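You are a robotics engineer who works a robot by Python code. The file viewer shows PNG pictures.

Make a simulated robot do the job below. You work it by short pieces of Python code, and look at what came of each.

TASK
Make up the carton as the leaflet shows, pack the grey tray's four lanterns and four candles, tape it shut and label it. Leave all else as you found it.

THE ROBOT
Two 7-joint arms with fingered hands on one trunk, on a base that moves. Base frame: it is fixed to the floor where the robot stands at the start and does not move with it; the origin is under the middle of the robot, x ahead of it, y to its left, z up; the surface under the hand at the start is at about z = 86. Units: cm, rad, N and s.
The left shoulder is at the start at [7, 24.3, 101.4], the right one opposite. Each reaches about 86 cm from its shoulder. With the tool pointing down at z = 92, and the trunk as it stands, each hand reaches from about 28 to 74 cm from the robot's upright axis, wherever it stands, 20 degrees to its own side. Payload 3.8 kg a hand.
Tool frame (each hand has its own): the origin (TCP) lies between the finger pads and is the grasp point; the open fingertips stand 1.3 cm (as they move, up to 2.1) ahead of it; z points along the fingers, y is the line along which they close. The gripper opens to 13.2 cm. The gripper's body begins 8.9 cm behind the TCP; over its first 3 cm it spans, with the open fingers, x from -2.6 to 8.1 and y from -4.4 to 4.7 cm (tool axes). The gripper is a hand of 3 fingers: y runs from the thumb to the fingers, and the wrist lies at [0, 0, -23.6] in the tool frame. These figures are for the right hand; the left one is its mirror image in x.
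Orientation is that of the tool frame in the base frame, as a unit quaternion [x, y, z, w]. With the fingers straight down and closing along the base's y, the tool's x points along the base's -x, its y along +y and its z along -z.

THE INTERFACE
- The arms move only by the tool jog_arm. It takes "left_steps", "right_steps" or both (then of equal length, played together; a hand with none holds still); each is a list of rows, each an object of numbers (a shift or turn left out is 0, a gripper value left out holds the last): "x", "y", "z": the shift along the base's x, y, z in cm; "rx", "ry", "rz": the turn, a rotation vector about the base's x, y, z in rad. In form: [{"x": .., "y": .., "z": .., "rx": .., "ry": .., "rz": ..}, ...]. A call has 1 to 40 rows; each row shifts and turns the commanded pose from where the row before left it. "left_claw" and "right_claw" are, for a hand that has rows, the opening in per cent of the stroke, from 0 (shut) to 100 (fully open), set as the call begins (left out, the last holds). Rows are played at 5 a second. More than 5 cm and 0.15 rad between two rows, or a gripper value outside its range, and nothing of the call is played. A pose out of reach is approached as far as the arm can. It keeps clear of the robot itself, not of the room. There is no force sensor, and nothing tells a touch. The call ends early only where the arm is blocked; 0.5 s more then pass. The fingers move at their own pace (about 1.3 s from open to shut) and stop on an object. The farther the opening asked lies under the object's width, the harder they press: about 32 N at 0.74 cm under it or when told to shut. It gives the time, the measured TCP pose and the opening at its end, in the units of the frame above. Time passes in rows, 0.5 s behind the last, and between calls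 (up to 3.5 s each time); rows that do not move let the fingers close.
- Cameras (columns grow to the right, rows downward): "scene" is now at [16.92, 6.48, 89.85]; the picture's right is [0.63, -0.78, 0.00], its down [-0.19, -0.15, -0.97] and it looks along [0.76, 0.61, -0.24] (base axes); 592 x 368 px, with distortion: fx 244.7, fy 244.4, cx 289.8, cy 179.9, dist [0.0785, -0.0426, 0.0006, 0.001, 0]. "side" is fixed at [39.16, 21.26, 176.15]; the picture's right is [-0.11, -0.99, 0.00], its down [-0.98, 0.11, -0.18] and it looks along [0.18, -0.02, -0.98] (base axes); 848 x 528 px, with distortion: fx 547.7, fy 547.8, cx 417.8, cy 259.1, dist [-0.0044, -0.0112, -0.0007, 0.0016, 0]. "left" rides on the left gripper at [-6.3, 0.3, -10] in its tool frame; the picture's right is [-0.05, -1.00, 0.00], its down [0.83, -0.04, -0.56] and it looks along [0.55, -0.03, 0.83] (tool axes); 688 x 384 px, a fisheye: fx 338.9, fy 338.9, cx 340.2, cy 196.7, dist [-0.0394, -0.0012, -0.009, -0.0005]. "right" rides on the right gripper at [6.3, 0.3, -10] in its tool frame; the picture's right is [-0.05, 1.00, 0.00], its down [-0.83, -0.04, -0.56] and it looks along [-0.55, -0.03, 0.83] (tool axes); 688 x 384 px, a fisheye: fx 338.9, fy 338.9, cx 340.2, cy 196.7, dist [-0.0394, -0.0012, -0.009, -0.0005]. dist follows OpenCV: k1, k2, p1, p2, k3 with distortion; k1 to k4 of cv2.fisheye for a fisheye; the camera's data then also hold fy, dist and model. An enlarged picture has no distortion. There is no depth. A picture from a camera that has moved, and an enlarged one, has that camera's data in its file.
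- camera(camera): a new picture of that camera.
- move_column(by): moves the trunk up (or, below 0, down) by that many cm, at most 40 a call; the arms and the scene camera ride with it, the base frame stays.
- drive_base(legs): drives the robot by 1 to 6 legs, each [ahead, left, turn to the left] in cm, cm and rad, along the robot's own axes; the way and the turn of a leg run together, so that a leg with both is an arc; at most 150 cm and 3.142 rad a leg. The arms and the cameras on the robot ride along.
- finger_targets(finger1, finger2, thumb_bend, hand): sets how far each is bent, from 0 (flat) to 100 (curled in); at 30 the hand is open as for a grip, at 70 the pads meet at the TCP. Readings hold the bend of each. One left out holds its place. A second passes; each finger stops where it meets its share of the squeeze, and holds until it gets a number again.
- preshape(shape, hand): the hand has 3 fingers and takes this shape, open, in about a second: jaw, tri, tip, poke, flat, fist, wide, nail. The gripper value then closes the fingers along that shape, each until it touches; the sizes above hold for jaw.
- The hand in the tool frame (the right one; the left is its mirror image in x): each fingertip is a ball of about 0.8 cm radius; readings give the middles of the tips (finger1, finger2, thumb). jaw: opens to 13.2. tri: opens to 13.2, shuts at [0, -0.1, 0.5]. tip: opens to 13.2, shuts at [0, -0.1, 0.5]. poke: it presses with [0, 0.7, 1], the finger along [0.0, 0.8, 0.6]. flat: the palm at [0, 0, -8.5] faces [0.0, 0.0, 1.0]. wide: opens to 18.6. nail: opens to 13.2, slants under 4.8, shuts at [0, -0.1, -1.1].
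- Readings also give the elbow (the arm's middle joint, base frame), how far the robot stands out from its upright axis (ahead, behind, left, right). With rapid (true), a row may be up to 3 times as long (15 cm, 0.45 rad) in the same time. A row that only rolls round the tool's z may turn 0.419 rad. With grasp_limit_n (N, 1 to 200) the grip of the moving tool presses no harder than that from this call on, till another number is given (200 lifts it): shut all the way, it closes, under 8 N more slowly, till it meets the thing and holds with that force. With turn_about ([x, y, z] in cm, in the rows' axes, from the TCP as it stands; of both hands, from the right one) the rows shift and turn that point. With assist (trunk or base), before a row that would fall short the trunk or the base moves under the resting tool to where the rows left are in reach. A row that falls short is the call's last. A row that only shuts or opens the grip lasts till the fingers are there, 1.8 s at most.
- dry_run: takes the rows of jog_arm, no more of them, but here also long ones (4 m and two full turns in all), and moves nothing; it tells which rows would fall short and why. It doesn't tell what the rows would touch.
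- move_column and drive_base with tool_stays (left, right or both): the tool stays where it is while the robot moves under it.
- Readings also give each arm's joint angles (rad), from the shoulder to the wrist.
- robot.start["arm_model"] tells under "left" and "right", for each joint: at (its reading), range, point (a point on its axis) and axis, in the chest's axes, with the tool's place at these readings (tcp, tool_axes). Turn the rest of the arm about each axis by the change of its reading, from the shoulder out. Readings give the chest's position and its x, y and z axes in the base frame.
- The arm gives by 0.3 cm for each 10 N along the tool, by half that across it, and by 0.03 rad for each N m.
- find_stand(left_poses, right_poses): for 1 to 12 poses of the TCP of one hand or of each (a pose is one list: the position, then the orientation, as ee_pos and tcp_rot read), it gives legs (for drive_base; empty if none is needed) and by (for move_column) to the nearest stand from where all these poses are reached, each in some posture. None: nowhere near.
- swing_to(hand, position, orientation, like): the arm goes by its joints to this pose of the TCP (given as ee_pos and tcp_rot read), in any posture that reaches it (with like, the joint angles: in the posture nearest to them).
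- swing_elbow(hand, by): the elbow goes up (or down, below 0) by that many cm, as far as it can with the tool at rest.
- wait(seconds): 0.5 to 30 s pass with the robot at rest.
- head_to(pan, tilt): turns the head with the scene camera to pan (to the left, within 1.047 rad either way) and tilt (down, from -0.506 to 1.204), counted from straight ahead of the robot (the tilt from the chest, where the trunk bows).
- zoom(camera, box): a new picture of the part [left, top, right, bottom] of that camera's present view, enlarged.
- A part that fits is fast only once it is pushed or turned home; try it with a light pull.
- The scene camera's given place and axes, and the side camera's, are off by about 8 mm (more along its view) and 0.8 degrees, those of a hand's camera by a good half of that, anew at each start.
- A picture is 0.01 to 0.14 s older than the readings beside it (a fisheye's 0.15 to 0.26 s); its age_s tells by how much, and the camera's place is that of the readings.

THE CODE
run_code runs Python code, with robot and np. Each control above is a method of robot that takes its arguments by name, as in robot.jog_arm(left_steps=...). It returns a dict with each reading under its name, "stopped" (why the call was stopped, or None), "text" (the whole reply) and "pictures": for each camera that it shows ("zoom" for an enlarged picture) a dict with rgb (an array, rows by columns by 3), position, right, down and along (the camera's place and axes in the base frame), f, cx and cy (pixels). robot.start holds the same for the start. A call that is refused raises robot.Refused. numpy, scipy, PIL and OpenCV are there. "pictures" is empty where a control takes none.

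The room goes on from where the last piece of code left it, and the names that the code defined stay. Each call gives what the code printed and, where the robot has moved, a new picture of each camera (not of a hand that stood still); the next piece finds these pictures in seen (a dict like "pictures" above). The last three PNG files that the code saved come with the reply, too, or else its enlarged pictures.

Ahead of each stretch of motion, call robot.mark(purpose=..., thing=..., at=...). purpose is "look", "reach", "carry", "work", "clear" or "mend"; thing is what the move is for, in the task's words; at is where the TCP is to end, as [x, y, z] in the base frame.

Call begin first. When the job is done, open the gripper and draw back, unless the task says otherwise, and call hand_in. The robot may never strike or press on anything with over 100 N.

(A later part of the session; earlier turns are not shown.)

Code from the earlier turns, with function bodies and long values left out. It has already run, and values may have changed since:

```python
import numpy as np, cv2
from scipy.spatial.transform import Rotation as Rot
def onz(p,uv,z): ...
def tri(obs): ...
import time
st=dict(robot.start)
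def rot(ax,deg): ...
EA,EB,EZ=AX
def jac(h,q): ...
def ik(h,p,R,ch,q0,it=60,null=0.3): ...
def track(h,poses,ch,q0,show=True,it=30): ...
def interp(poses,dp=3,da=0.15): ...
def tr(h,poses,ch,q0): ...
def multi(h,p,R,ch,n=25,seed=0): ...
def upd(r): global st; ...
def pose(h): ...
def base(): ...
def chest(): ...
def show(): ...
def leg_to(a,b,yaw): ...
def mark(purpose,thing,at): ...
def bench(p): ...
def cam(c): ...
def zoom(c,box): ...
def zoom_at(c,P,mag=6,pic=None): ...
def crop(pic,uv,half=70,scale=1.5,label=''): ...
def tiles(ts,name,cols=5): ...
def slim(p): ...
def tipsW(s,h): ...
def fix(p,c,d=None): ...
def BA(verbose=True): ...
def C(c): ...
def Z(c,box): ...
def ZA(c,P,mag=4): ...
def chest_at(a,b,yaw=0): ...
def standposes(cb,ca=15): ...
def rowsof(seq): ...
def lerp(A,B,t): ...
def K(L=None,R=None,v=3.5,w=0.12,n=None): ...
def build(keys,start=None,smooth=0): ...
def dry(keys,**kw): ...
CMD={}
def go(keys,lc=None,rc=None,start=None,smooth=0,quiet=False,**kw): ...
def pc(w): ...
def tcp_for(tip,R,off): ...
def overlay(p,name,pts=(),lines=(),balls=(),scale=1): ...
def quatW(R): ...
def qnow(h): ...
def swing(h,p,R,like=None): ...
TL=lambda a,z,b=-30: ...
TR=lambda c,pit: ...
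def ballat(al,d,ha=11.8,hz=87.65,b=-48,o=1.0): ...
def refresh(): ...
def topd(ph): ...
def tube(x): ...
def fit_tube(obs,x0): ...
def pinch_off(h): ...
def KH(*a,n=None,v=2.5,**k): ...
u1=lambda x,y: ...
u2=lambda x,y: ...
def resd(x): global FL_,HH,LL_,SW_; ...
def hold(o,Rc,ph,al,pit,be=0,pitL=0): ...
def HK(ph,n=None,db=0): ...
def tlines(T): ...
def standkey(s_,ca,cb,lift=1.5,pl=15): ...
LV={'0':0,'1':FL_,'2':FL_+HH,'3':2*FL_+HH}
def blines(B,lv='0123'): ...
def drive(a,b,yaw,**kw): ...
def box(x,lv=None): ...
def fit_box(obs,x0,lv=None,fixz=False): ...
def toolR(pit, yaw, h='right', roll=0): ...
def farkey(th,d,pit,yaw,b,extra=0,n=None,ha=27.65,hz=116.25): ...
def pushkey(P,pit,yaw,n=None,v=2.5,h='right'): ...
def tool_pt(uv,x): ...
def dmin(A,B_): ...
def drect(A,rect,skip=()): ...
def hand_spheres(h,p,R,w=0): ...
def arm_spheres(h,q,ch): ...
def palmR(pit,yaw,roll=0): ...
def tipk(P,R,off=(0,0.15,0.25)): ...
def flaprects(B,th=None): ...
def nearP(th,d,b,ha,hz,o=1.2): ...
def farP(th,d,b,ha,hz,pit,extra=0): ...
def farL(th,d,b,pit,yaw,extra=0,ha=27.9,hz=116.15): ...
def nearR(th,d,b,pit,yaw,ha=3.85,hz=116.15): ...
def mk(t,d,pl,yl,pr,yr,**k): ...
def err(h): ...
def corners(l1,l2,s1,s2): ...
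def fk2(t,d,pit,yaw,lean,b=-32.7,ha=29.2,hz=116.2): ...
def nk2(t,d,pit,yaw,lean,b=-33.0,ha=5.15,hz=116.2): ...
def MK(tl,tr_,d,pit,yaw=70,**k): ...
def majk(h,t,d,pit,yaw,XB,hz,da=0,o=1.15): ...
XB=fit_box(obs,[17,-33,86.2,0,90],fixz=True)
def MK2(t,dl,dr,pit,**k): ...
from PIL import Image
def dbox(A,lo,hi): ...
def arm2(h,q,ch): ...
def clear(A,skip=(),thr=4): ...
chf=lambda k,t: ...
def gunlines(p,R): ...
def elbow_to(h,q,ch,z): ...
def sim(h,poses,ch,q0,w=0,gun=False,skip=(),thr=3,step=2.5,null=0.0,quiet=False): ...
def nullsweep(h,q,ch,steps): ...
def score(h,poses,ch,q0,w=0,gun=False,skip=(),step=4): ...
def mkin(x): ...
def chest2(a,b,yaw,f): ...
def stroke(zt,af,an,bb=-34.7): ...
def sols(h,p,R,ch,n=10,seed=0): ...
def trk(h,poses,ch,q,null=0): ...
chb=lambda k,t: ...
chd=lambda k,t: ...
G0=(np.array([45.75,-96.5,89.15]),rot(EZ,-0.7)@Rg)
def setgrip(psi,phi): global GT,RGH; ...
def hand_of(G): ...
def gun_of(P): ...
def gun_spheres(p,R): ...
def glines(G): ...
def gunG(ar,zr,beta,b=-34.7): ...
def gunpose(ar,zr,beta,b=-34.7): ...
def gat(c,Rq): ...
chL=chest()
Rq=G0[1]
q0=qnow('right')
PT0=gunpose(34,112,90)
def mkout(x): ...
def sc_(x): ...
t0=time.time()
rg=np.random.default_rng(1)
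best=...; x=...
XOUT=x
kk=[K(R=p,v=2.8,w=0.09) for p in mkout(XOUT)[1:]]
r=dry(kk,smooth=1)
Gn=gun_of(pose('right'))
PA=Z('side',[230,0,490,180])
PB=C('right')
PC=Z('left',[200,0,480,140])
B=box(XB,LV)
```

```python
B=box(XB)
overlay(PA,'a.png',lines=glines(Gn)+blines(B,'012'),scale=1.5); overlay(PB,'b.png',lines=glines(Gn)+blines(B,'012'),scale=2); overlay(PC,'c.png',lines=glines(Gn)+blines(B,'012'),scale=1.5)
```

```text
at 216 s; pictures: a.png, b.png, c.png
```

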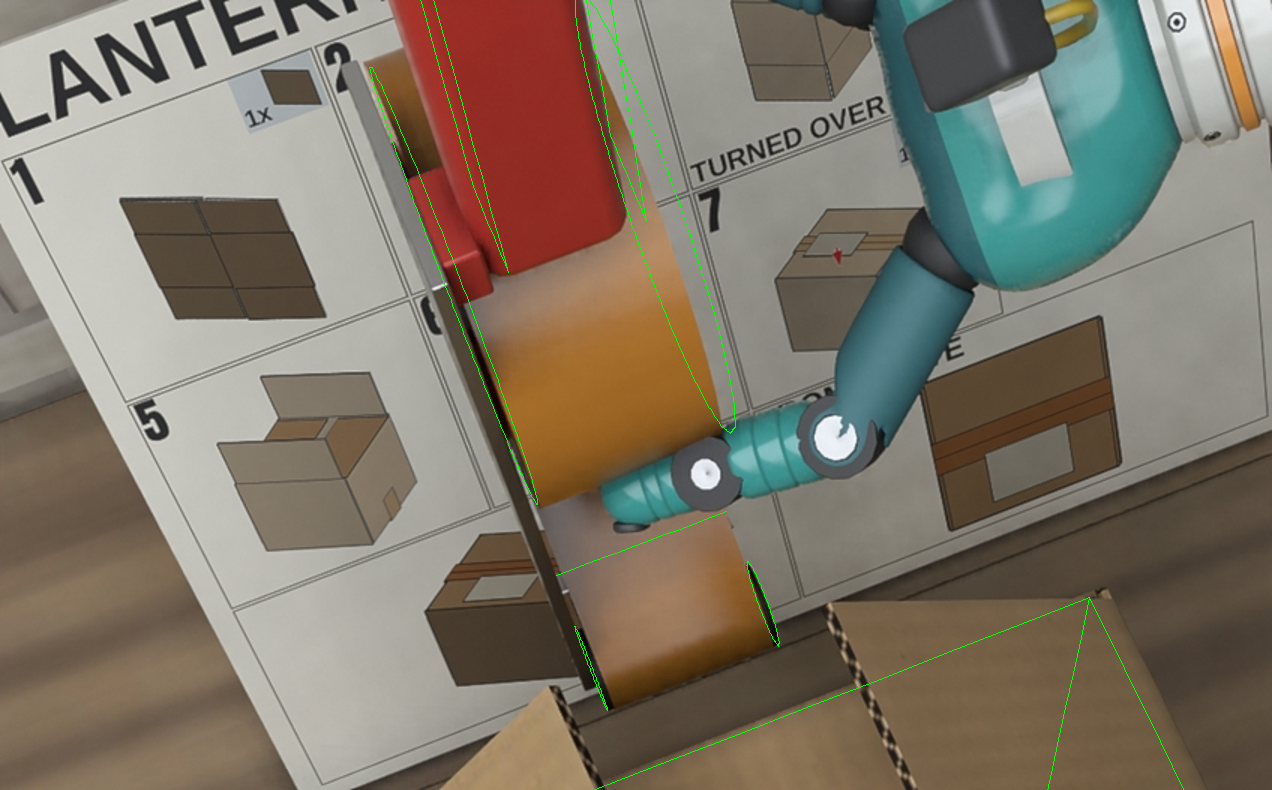

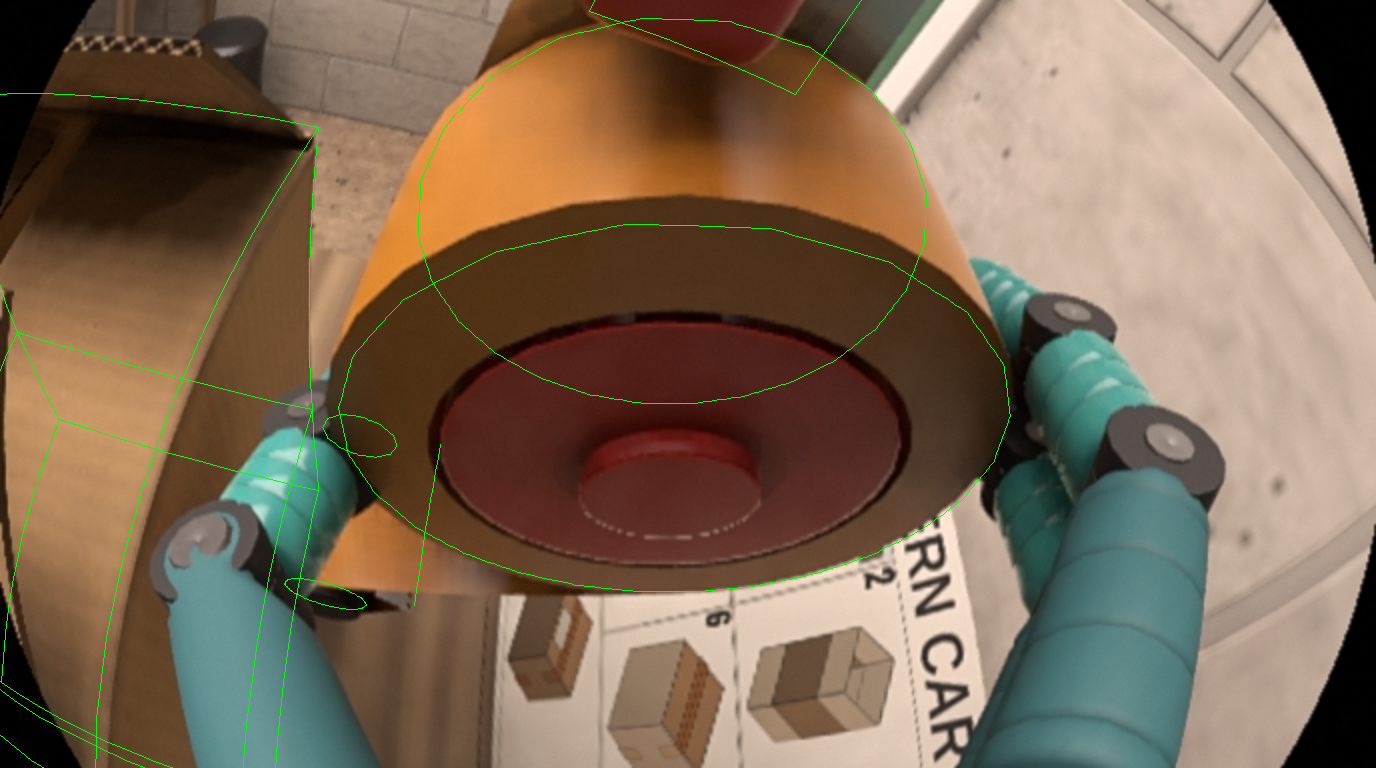

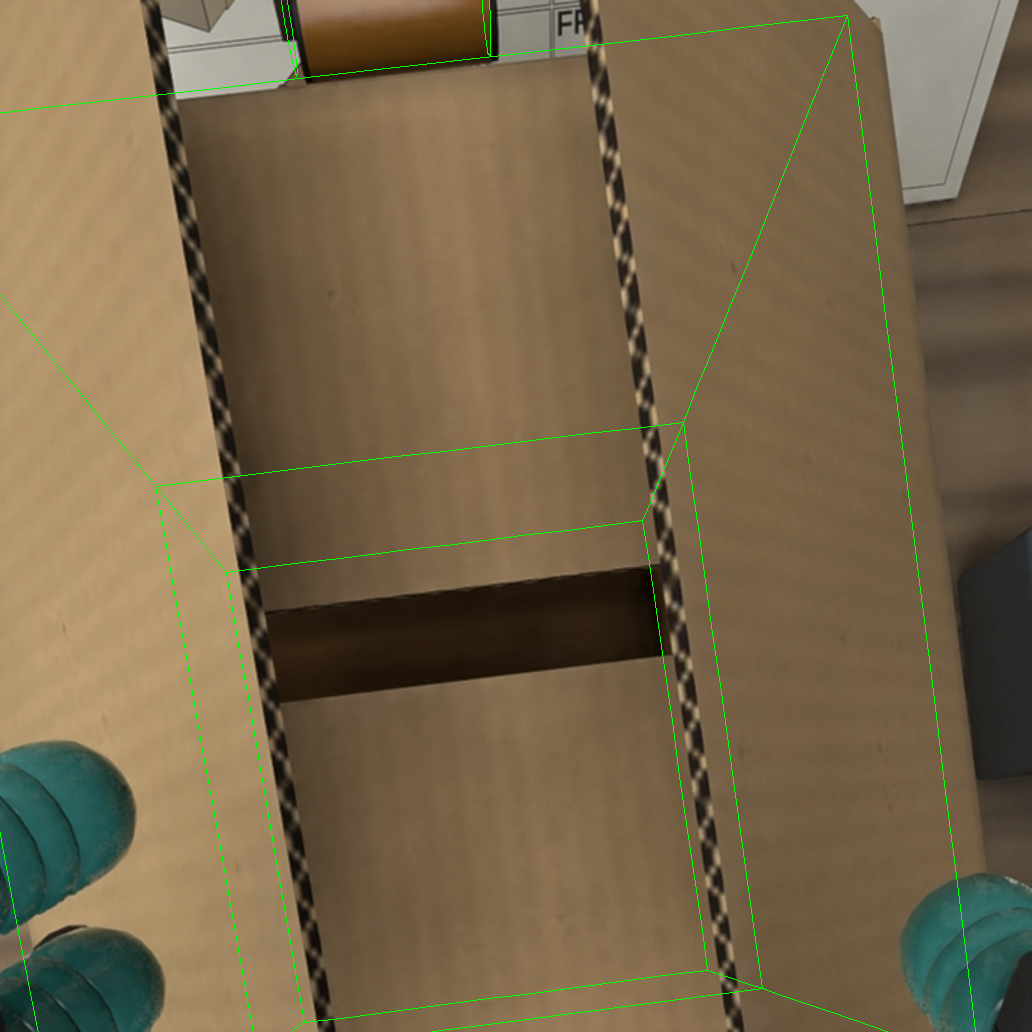

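```python
# small correction of the gun's seat in the hand (tilted ~1.8 deg about the pinch line)
Pn=pose('right'); Rq2=rot(Pn[1][:,1],1.8)@Gn[1]; print('X axis',Rq2[:,0]); o2=Gn[0]+[0,-0.12,0]
RGH=Rq2.T@Pn[1]; GT=Rq2.T@(Pn[0]-o2); print(GT)
overlay(PB,'b.png',lines=glines(gun_of(Pn)),scale=1.5)
tl=np.array(st['left_fingertips']); print(tl)
def lholdR(pit,yaw,tl):
    best=None
    for ro in np.arange(-10,10,0.1):
        R=toolR(pit,yaw,'left',ro); z=(tl@R.T)[:,2]; d=abs(min(z[0],z[1])-z[2])
        if best is None or d<best[0]: best=(d,R,ro)
    return best[1]
RLH=lholdR(60,-6,tl); T_=tl@RLH.T; lowf=0 if T_[0,2]<T_[1,2] else 1; mid=(T_[lowf]+T_[2])/2; print(T_)
PLH=np.array([9.6,-34.95,117.75])-mid; print(PLH)
sim('left',[pose('left'),(PLH+[0,0,7.5],RLH),(PLH,RLH)],chest(),qnow('left'),w=8.3,skip=('tent','carton'))
kk=[K(L=(PLH+[0,0,7.5],RLH),v=2.5),K(L=(PLH+[0,0,1.5],RLH),v=1.5),K(L=(PLH,RLH),v=0.75)]
r=dry(kk)
```

```text
X axis [ 0.01 -0.03  1.  ]
[10.4   5.9  -0.08]
[[-1.22  4.99  0.46]
 [ 1.15  5.09  0.69]
 [-0.05 -5.03  0.4 ]]
[[ 2.47  4.48  0.62]
 [ 0.64  5.17 -0.74]
 [-1.   -4.89 -0.74]]
[  9.78 -35.09 118.49]
l [  9.8 -35.1 126. ] q [ 2.93  0.54 -1.13  1.41  2.   -1.61  2.38] err 0.0 marg 0.02 elb [-15.  -9. 135.] {}
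l [  9.8 -35.1 118.5] q [ 2.84  0.57 -1.17  1.67  1.93 -1.47  2.53] err 0.0 marg 0.07 elb [-13.  -7. 133.] {}
8 rows: every row is in reach
left fingertips at the last pose, as now bent (base frame): [[43.8, 22.3, 119.1], [41.7, 22.4, 117.9], [43.0, 12.2, 117.8]]
at 216 s; pictures: scene, side, b.png
```

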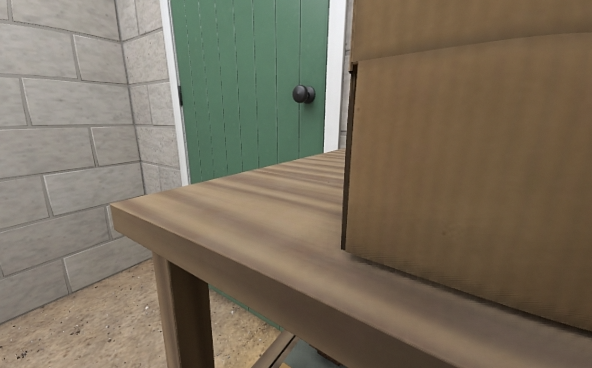

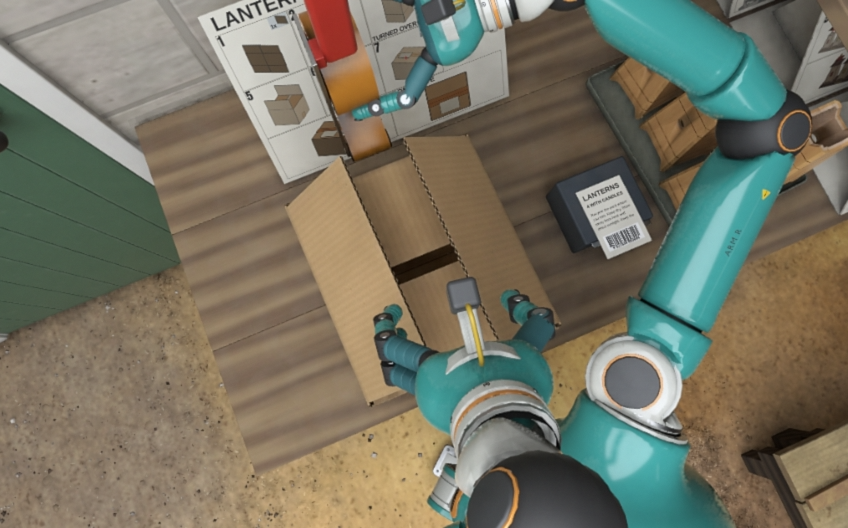

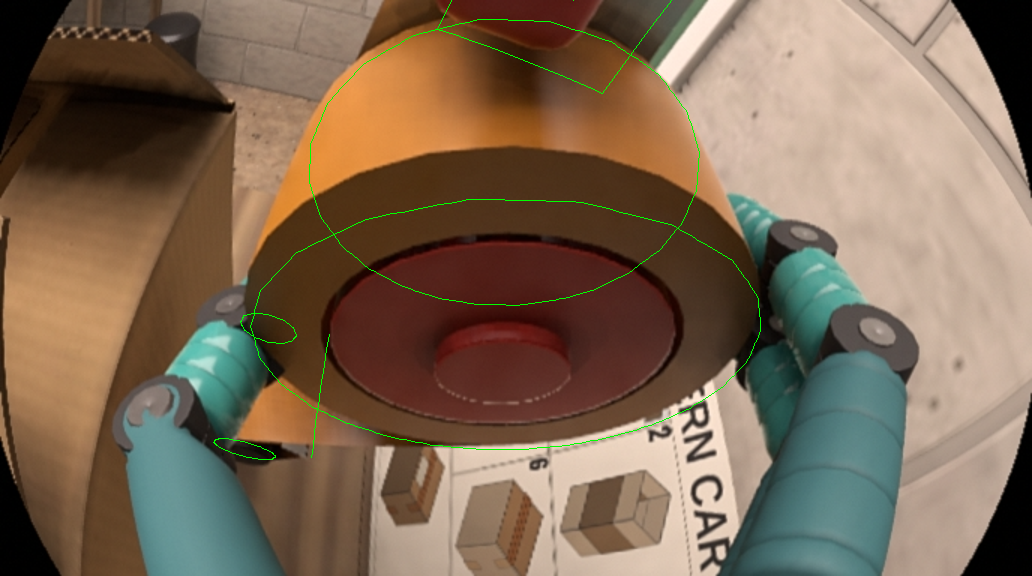

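```python
Rq2=rot(Pn[1][:,1],-1.8)@Gn[1]; print('X axis',Rq2[:,0]); o2=Gn[0]+[0,-0.15,0]
RGH=Rq2.T@Pn[1]; GT=Rq2.T@(Pn[0]-o2); print(GT)
mark('work','carton bottom long flaps',PLH)
go(kk); refresh(); show(); print(tipsW(st,'left'))
PA=Z('side',[250,90,600,430]); PB=C('right'); 
overlay(PB,'b.png',lines=glines(gun_of(pose('right')))+blines(B,'12'),scale=2); overlay(PA,'a.png',lines=blines(B,'2'),scale=1.5)
```

```text
X axis [0.01 0.02 1.  ]
[10.39  5.91 -0.45]
left err [-0.02  0.12  0.5 ] 0.4 deg
settled left [-0.13 -0.01 -0.07]
settled right [0.05 0.03 0.19]
left [  9.63 -34.98 118.92] z [ 0.5  -0.05 -0.86] y [0.25 0.97 0.08] w 8.45 q [ 2.74  0.53 -1.02  1.66  1.83 -1.6   2.57] elb [-10.76  -6.55 130.7 ]
right [ 39.74 -35.18 122.77] z [ 0.17  0.94 -0.31] y [ 0.89 -0.    0.46] w 9.68 q [ 1.75  1.97 -0.84  1.64  2.57 -0.87  0.44] elb [ 16.59 -76.5  117.88]
base [-25.54 -40.61  36.38] trunk [-36.9, 11.2] t 218.4
[[ 12.11 -30.5  119.54]
 [ 10.11 -29.87 118.34]
 [  8.6  -39.93 118.13]]
at 218 s; pictures: scene, left, side, b.png, a.png
```

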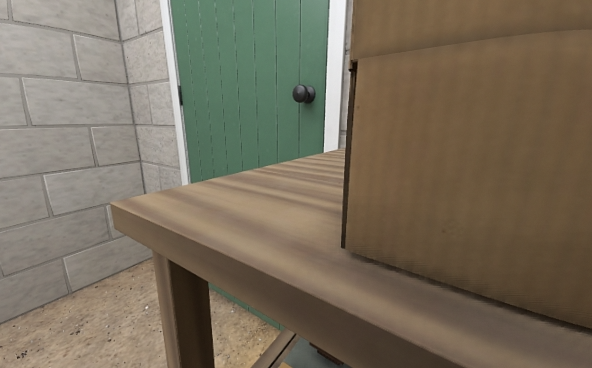

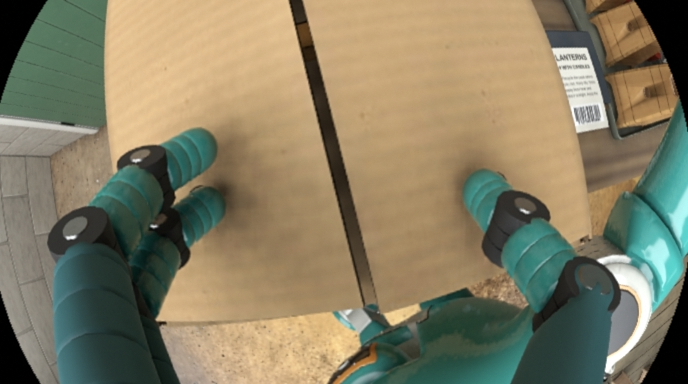

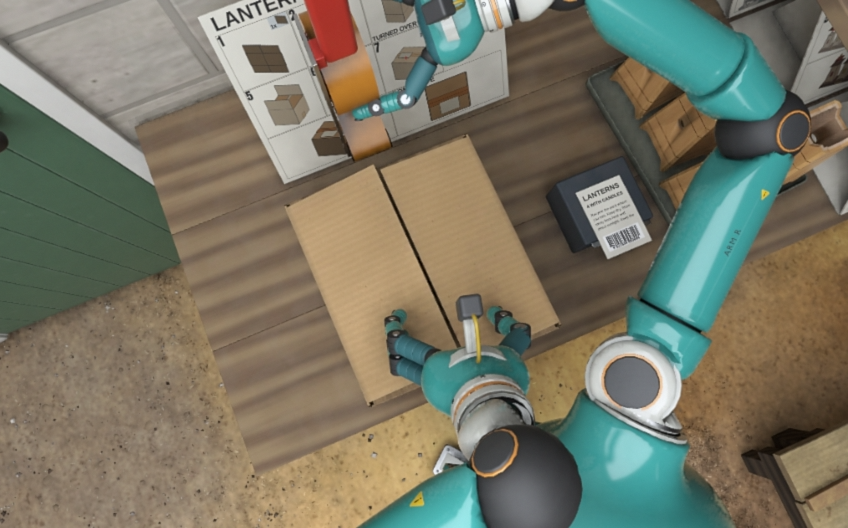

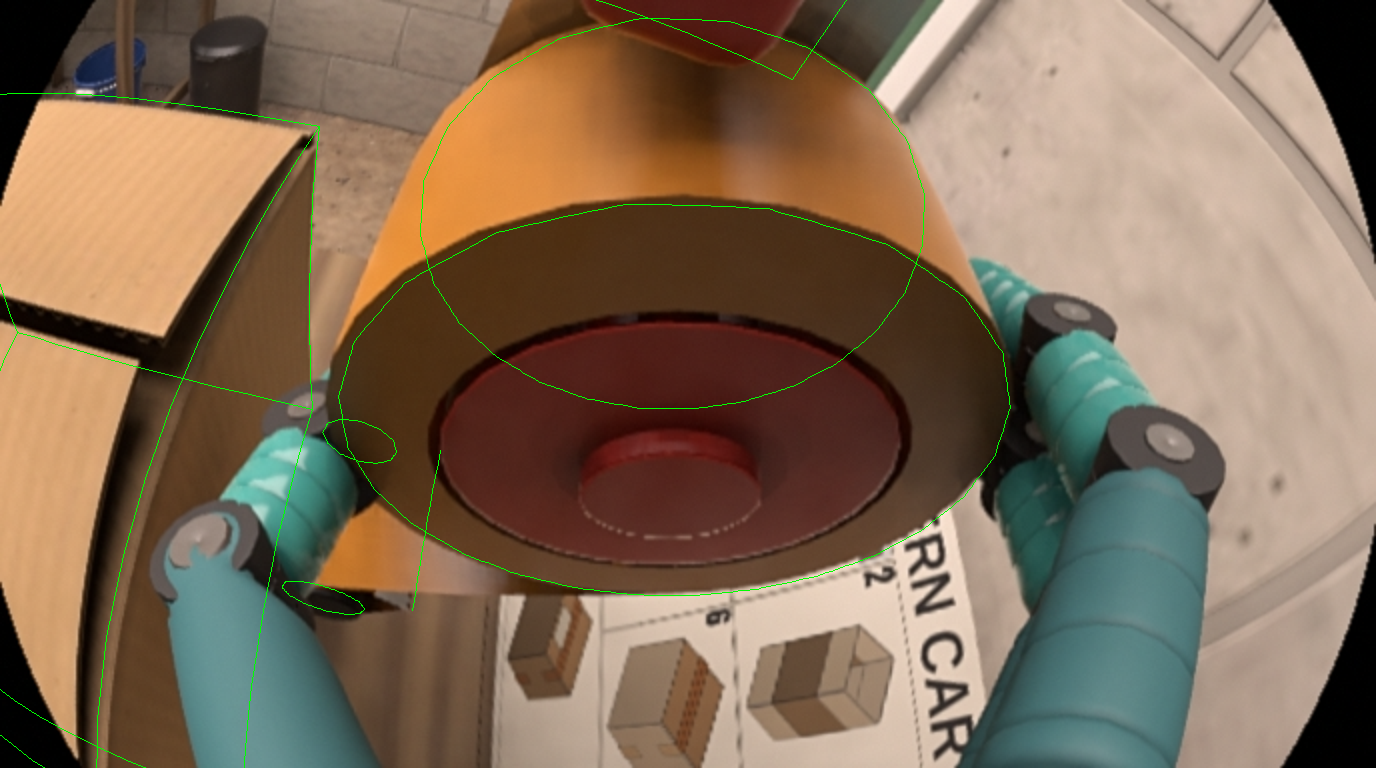

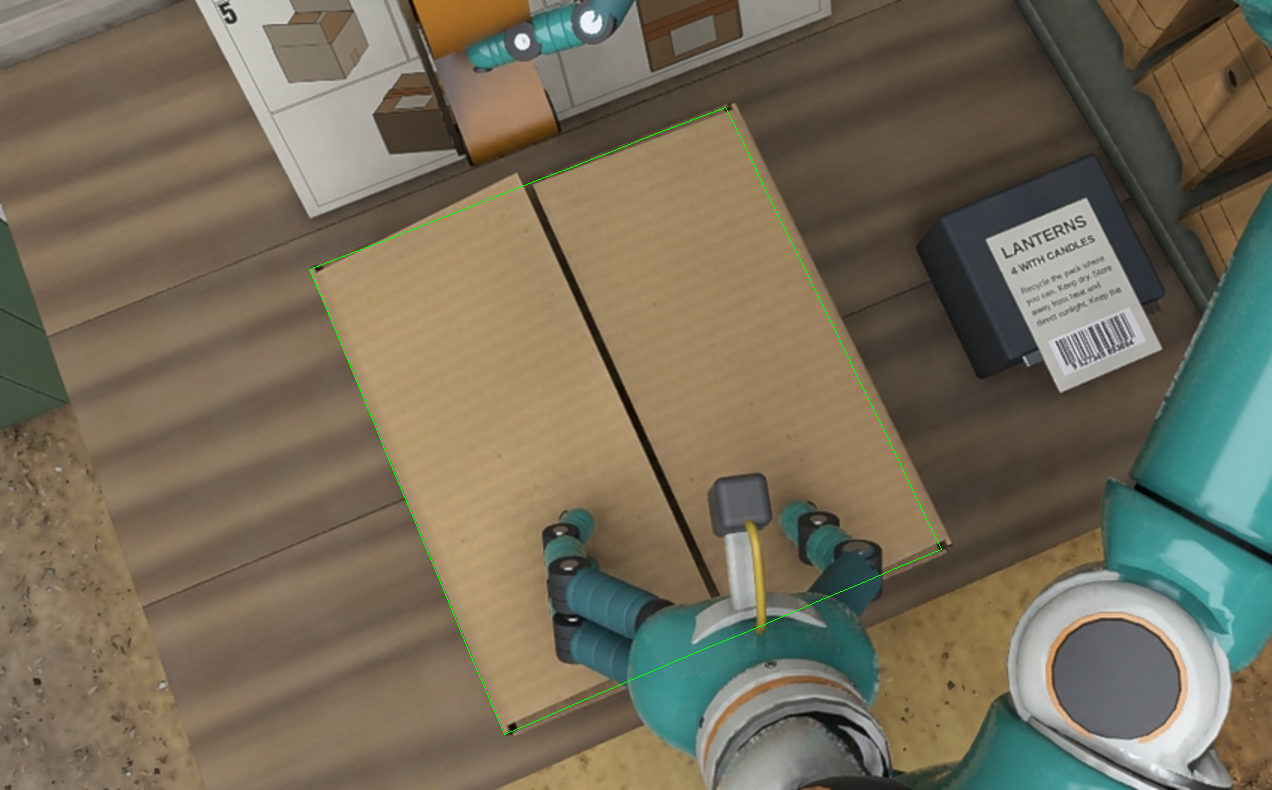

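```python
PA2=Z('side',[330,120,430,200]); PB2=Z('right',[0,100,160,260]); PC2=Z('left',[250,220,440,384])
Image.fromarray(PA2['rgb']).save('a.png');Image.fromarray(PB2['rgb']).save('b.png');Image.fromarray(PC2['rgb']).save('c.png')
```

```text
at 218 s; pictures: a.png, b.png, c.png
```

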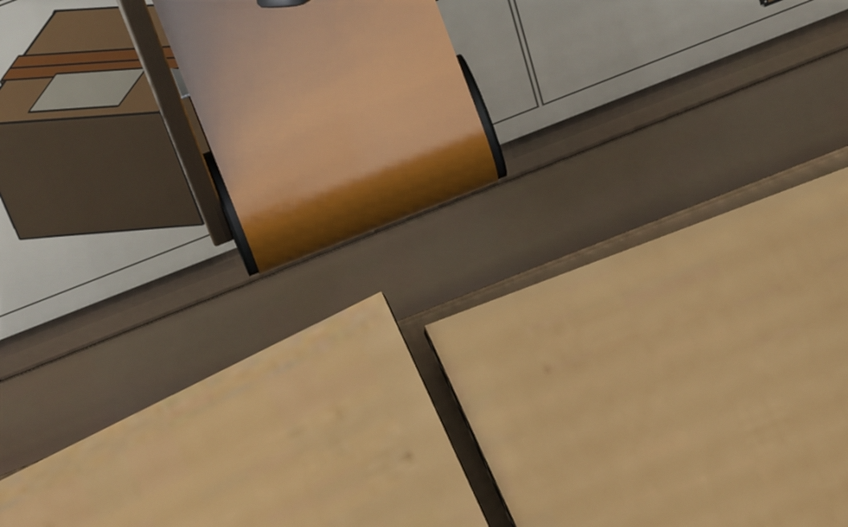

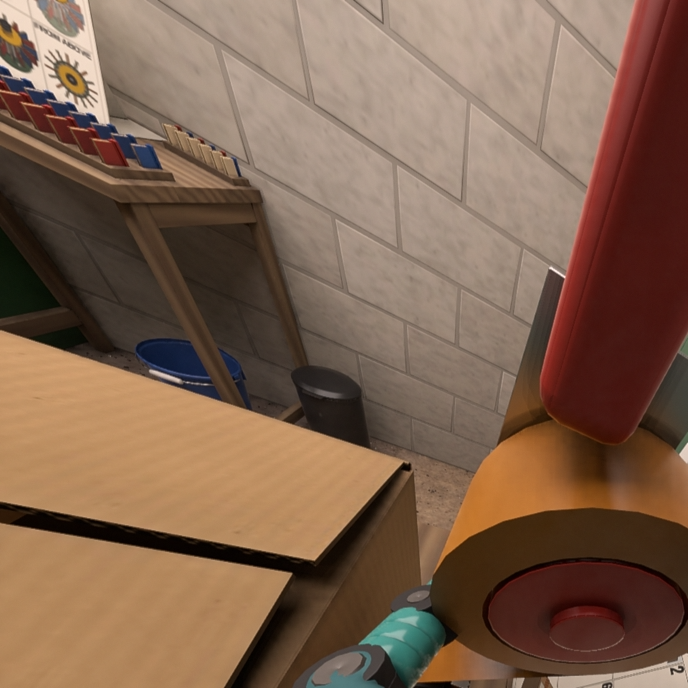

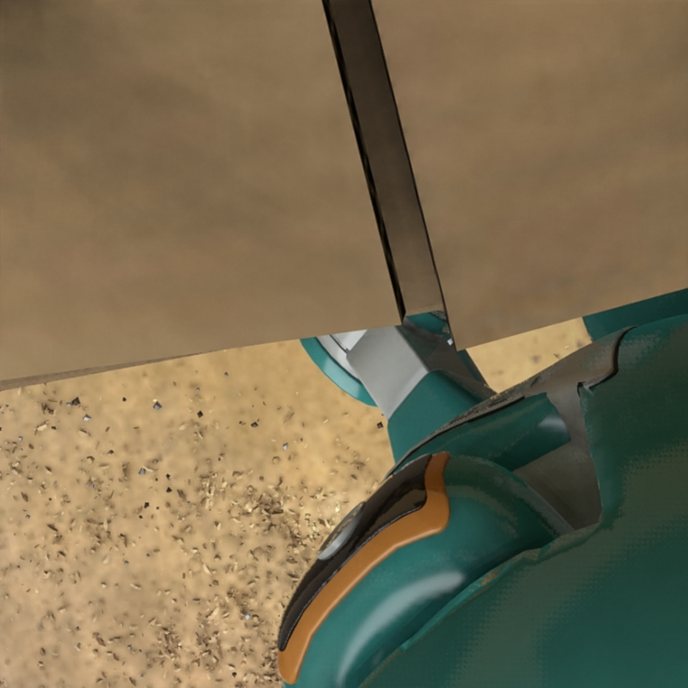

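```python
cL=tri([(PA2,(382,293)),(PB2,(315,562))]); cR=tri([(PA2,(426,326)),(PB2,(292,573))]); print(cL,cR)
PA3=Z('side',[270,180,330,230]); Image.fromarray(PA3['rgb']).save('a.png')
for z in (116.5,117.2,117.8): print(z,'near L,R',onz(PC2,(401,323),z),onz(PC2,(457,350),z),'near wall',onz(PC2,(420,313),z),'far wall edge',onz(PA2,(410,317),z),onz(PA2,(848,150),z))
```

```text
(array([ 28.9 , -34.11, 118.32]), [0.17, 0.17]) (array([ 28.24, -34.62, 117.89]), [0.16, 0.16])
116.5 near L,R [  4.44 -34.75 116.5 ] [  3.95 -35.4  116.5 ] near wall [  4.53 -35.03 116.5 ] far wall edge [ 29.1  -34.39 116.5 ] [ 29.08 -42.66 116.5 ]
117.2 near L,R [  4.73 -34.8  117.2 ] [  4.26 -35.42 117.2 ] near wall [  4.81 -35.06 117.2 ] far wall edge [ 28.84 -34.35 117.2 ] [ 28.83 -42.51 117.2 ]
117.8 near L,R [  4.97 -34.85 117.8 ] [  4.53 -35.43 117.8 ] near wall [  5.05 -35.09 117.8 ] far wall edge [ 28.63 -34.3  117.8 ] [ 28.61 -42.39 117.8 ]
at 218 s; pictures: a.png
```

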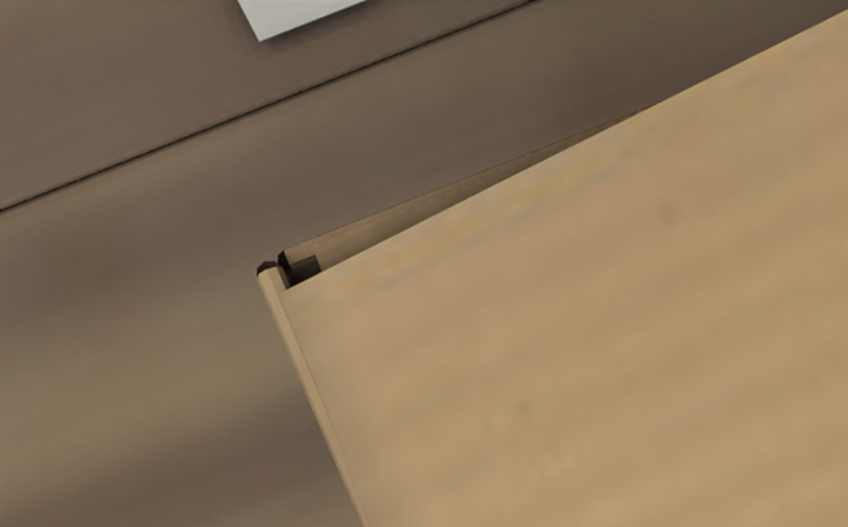

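```python
p_,R_=CMD['left']; c_=np.array([9.35,-34.9,118]); Rz=rot(EZ,3)
tg=(c_+Rz@(p_-c_)-[0,0,0.7],Rz@R_)
mark('work','carton bottom long flaps',tg[0])
go([K(L=tg,n=3)],start=CMD.copy()); refresh(); show(); print(tipsW(st,'left'))
PA2=Z('side',[330,120,430,200]); PB2=Z('right',[0,100,160,260]); PC2=Z('left',[250,220,440,384])
Image.fromarray(PA2['rgb']).save('a.png');Image.fromarray(PB2['rgb']).save('b.png');Image.fromarray(PC2['rgb']).save('c.png')
```

```text
left err [-0.15  0.09  0.41] 0.6 deg
settled left [-0.07 -0.15  0.14]
settled right [0.04 0.02 0.2 ]
left [  9.57 -35.13 118.34] z [ 0.5  -0.03 -0.86] y [0.2  0.98 0.09] w 8.53 q [ 2.75  0.52 -1.04  1.68  1.82 -1.6   2.63] elb [-11.09  -6.8  130.83]
right [ 39.73 -35.19 122.78] z [ 0.17  0.94 -0.31] y [ 0.89 -0.    0.46] w 9.68 q [ 1.75  1.97 -0.84  1.64  2.57 -0.87  0.44] elb [ 16.59 -76.5  117.88]
base [-25.54 -40.61  36.38] trunk [-36.9, 11.2] t 219.6
[[ 11.82 -30.53 118.98]
 [  9.83 -29.87 117.67]
 [  8.79 -40.29 117.56]]
at 220 s; pictures: scene, left, side, a.png, b.png, c.png
```

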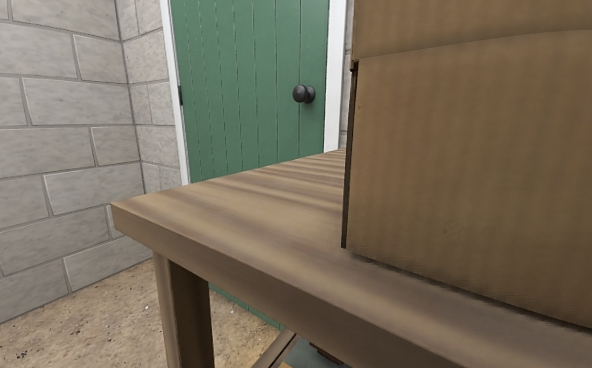

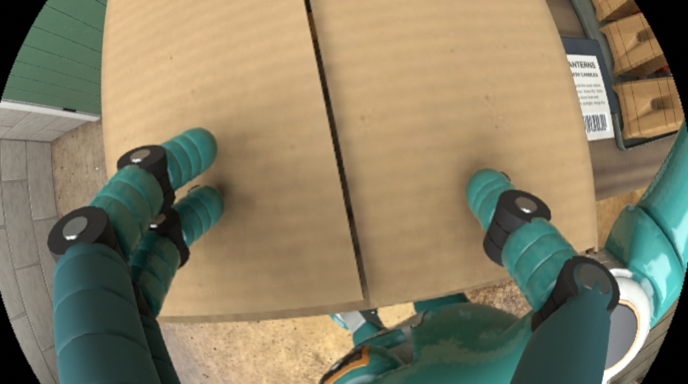

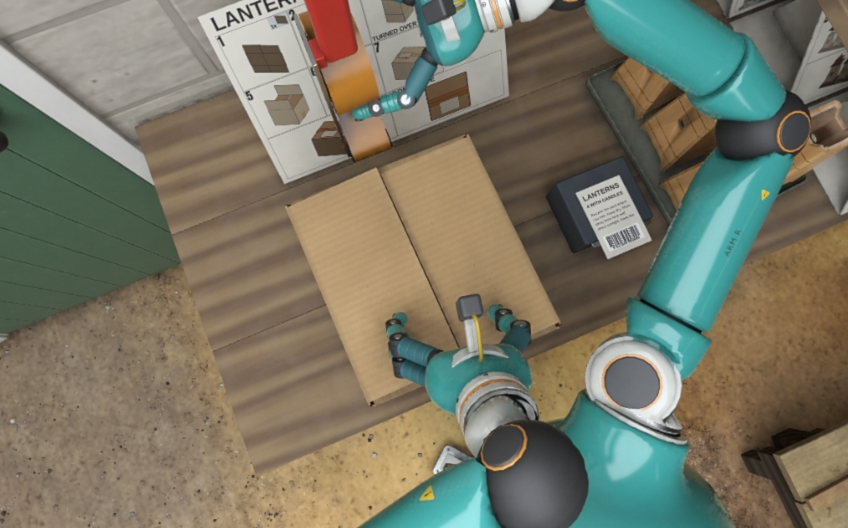

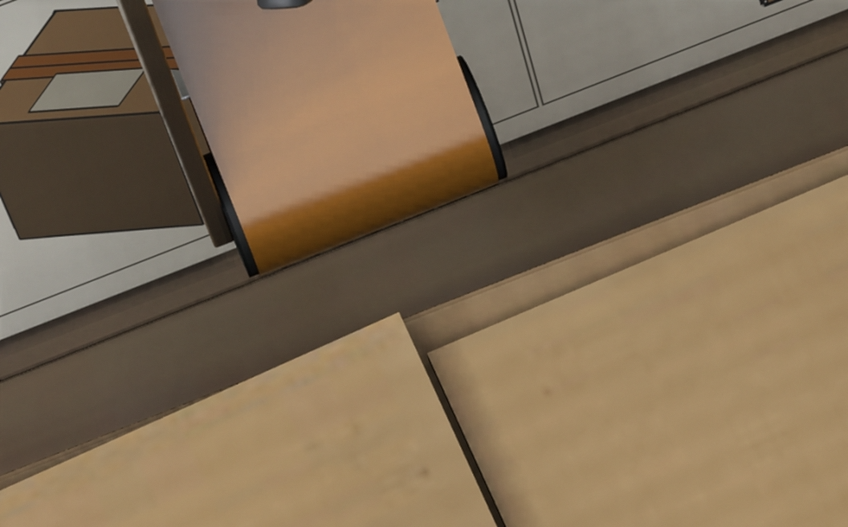

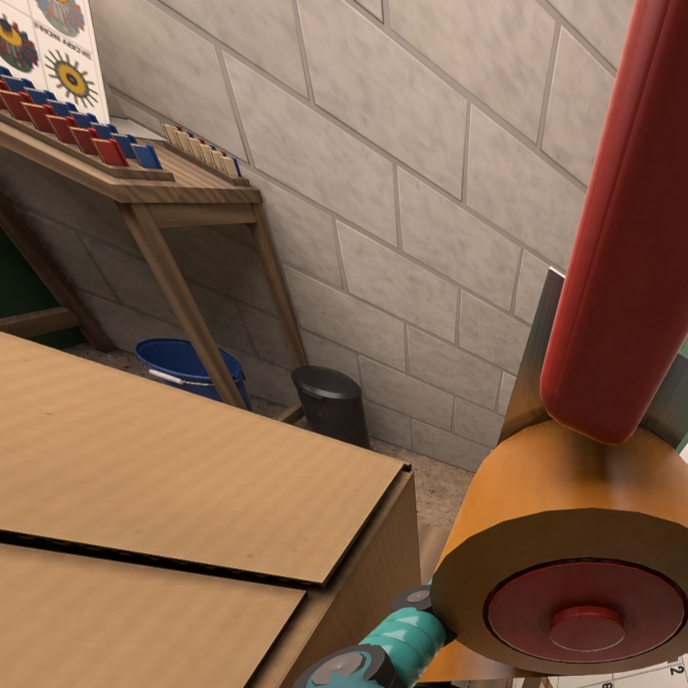

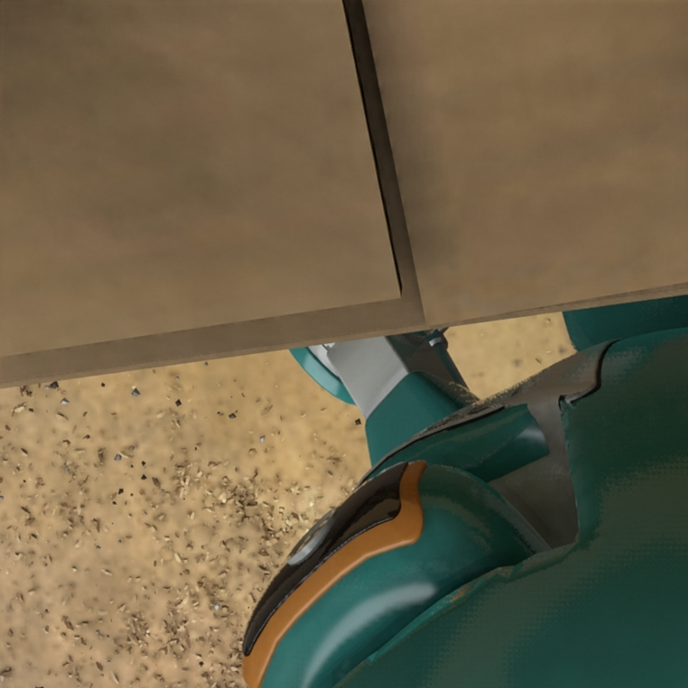

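```python
cL=tri([(PA2,(399,313)),(PB2,(323,584))]); cR=tri([(PA2,(428,353)),(PB2,(306,592))]); print(cL,cR)
for z in (116.4,116.9): print(z,'near L,R',onz(PC2,(403,297),z),onz(PC2,(425,323),z),'near wall',onz(PC2,(420,331),z),onz(PC2,(0,389),z),'far wall edge',onz(PA2,(410,317),z),onz(PA2,(848,148),z),onz(PA2,(0,476),z))
print(onz(PA2,(412,335),117),onz(PA2,(503,526),117),onz(PC2,(352,0),117),onz(PC2,(410,297),117))
print(tri([(PB2,(412,470)),(PA3,(283,252))]))
# roller ends seen from above
Gn=gun_of(pose('right')); overlay(PA2,'a.png',lines=glines(Gn)); print(Gn)
```

```text
(array([ 28.95, -34.35, 116.97]), [0.17, 0.17]) (array([ 28.3 , -34.6 , 116.39]), [0.18, 0.18])
116.4 near L,R [  4.9  -35.25 116.4 ] [  4.53 -35.48 116.4 ] near wall [  4.44 -35.4  116.4 ] [  4.4  -29.85 116.4 ] far wall edge [ 29.13 -34.4  116.4 ] [ 29.15 -42.69 116.4 ] [ 29.1  -26.78 116.4 ]
116.9 near L,R [  5.09 -35.28 116.9 ] [  4.74 -35.49 116.9 ] near wall [  4.65 -35.42 116.9 ] [  4.61 -30.08 116.9 ] far wall edge [ 28.95 -34.37 116.9 ] [ 28.97 -42.59 116.9 ] [ 28.92 -26.8  116.9 ]
[ 28.6  -34.27 117.  ] [ 24.83 -34.47 117.  ] [  8.79 -35.24 117.  ] [  5.12 -35.36 117.  ]
(array([ 29.05, -23.3 , 116.01]), [0.17, 0.17])
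(array([ 33.72, -34.88, 112.44]), array([[ 0.01,  1.  ,  0.01],
       [ 0.02, -0.01,  1.  ],
       [ 1.  , -0.01, -0.02]]))
at 220 s; pictures: a.png
```

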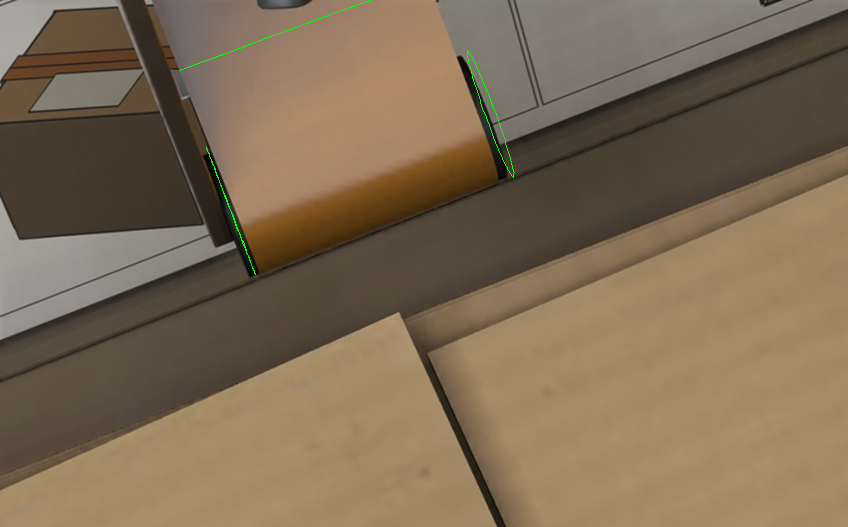

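```python
Pn=pose('right'); o2=Gn[0]+[0,0.12,0]; GT=Gn[1].T@(Pn[0]-o2)
SEAM=lambda a: -34.35+(min(max(a,4.5),29.2)-28.6)*0.040
def gp(ar,zr,beta,yaw=1.0):
    o,Rq=gunG(ar,zr,beta,SEAM(ar)); return hand_of((o,rot(EZ,yaw)@Rq))
def gerr():
    Gm=gun_of(pose('right')); Gc=gun_of(CMD['right']); print('roller',Gm[0],'cmd',Gc[0],'diff',Gm[0]-Gc[0],'rot',np.degrees(Rot.from_matrix(Gm[1]@Gc[1].T).as_rotvec()).round(1))
P1=[gp(31.6,110.8,106,0.3),gp(30.2,110.8,106,0.3)]
q=sim('right',[pose('right')]+P1+[gp(30.2,116.3,100),gp(28.9,117.55,90),gp(16,117.55,85)],chest(),qnow('right'),w=9.7,gun=True,skip=('carton','tent'))
mark('work','tape on the bottom seam',P1[1][0])
kk=[K(R=P1[0],v=1.5,w=0.08),K(R=P1[1],v=0.5)]
go(kk); gerr(); refresh(); gerr(); print(err('left'))
PB2=Z('right',[0,100,300,384]); Image.fromarray(PB2['rgb']).save('b.png'); PA2=Z('side',[300,90,460,200]); Image.fromarray(PA2['rgb']).save('a.png')
```

```text
r [ 40.1 -34.9 119.2] q [ 1.7   1.94 -0.9   1.59  2.73 -0.91  0.49] err 0.0 marg 0.13 elb [ 17. -76. 117.] {}
r [ 38.7 -34.9 119.2] q [ 1.7   1.98 -0.91  1.66  2.75 -0.88  0.5 ] err 0.0 marg 0.11 elb [ 17. -77. 118.] {}
r [ 37.8 -34.8 125.5] q [ 1.8   1.91 -0.77  1.58  2.55 -1.    0.64] err 0.0 marg 0.17 elb [ 18. -75. 117.] {}
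r [ 34.8 -34.8 127.9] q [ 1.83  1.97 -0.73  1.7   2.49 -0.94  0.62] err 0.0 marg 0.34 elb [ 16. -77. 118.] {}
r [ 21.  -35.3 128.4] q [ 1.89  2.26 -0.64  2.13  2.54 -0.76  0.82] err 0.0 marg 0.31 elb [  8. -82. 119.] {}
right err [ 0.2  -0.15 -0.19] 0.8 deg
roller [ 30.51 -34.4  110.51] cmd [ 30.2  -34.33 110.8 ] diff [ 0.31 -0.07 -0.29] rot [ 0.1 -0.7 -0.4]
settled left [-0.07 -0.15  0.14]
settled right [-0.04 -0.06  0.21]
roller [ 30.49 -34.44 110.71] cmd [ 30.2  -34.33 110.8 ] diff [ 0.29 -0.12 -0.09] rot [ 0.2 -0.8 -0.5]
[-0.22 -0.09  0.5 ]
at 221 s; pictures: scene, right, side, b.png, a.png
```

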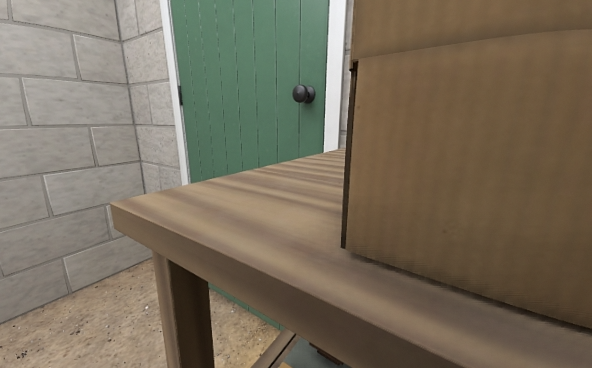

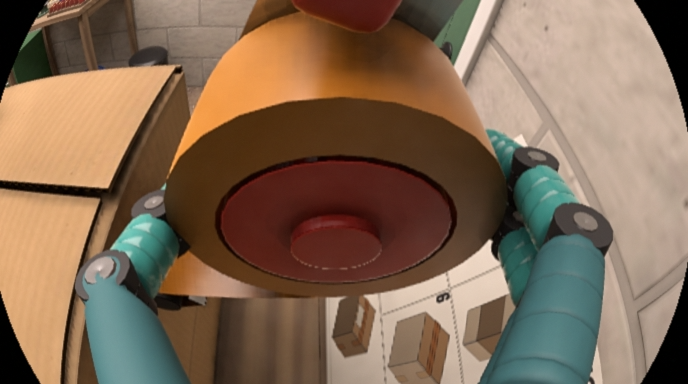

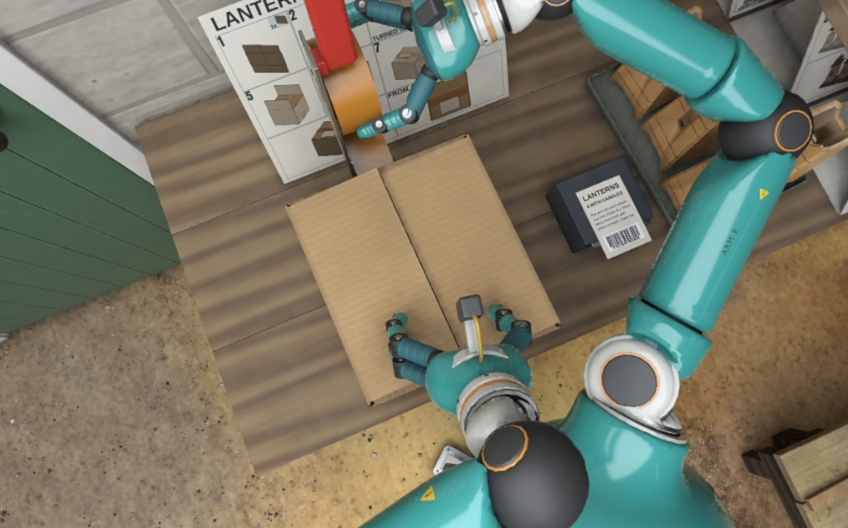

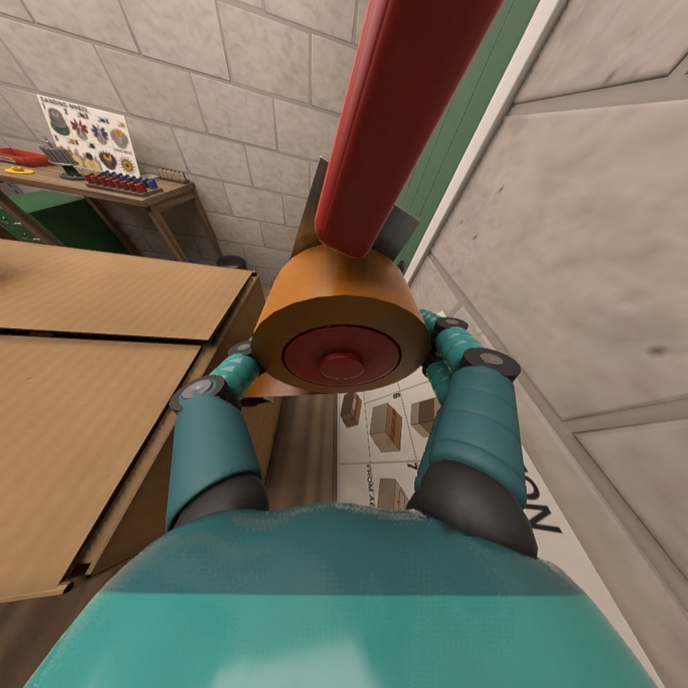

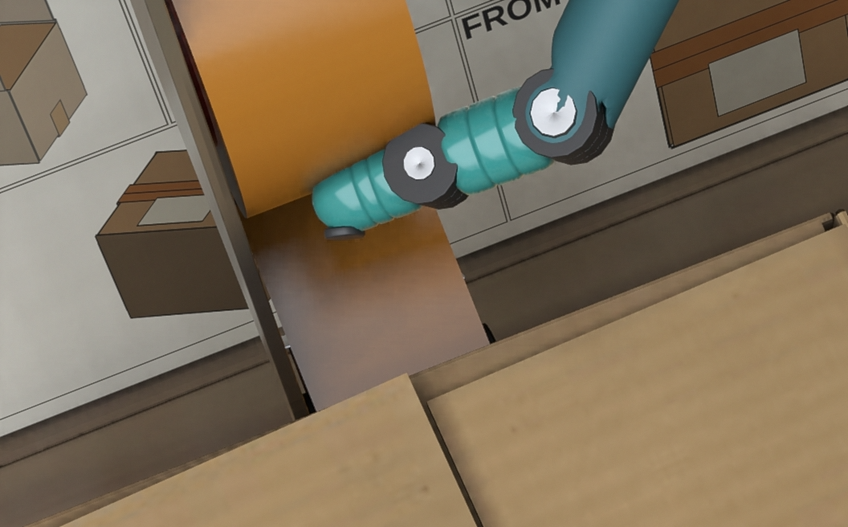

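```python
go([K(R=gp(30.15,115.8,102,0.3),v=1.0)],start=CMD.copy()); gerr(); refresh(); gerr(); print(err('left'))
PB2=Z('right',[110,230,290,384]); Image.fromarray(PB2['rgb']).save('b.png'); PA2=Z('side',[300,90,460,200]); Image.fromarray(PA2['rgb']).save('a.png')
```

```text
right err [ 0.    0.13 -0.04] 1.0 deg
roller [ 30.32 -34.21 115.62] cmd [ 30.15 -34.33 115.8 ] diff [ 0.17  0.11 -0.18] rot [-0.2 -1.  -0.1]
settled left [ 0.04 -0.17  0.08]
settled right [ 0.03 -0.13  0.18]
roller [ 30.35 -34.33 115.79] cmd [ 30.15 -34.33 115.8 ] diff [ 0.2   0.   -0.01] rot [-0.2 -1.  -0.2]
[-0.16 -0.12  0.42]
at 223 s; pictures: scene, right, side, b.png, a.png
```

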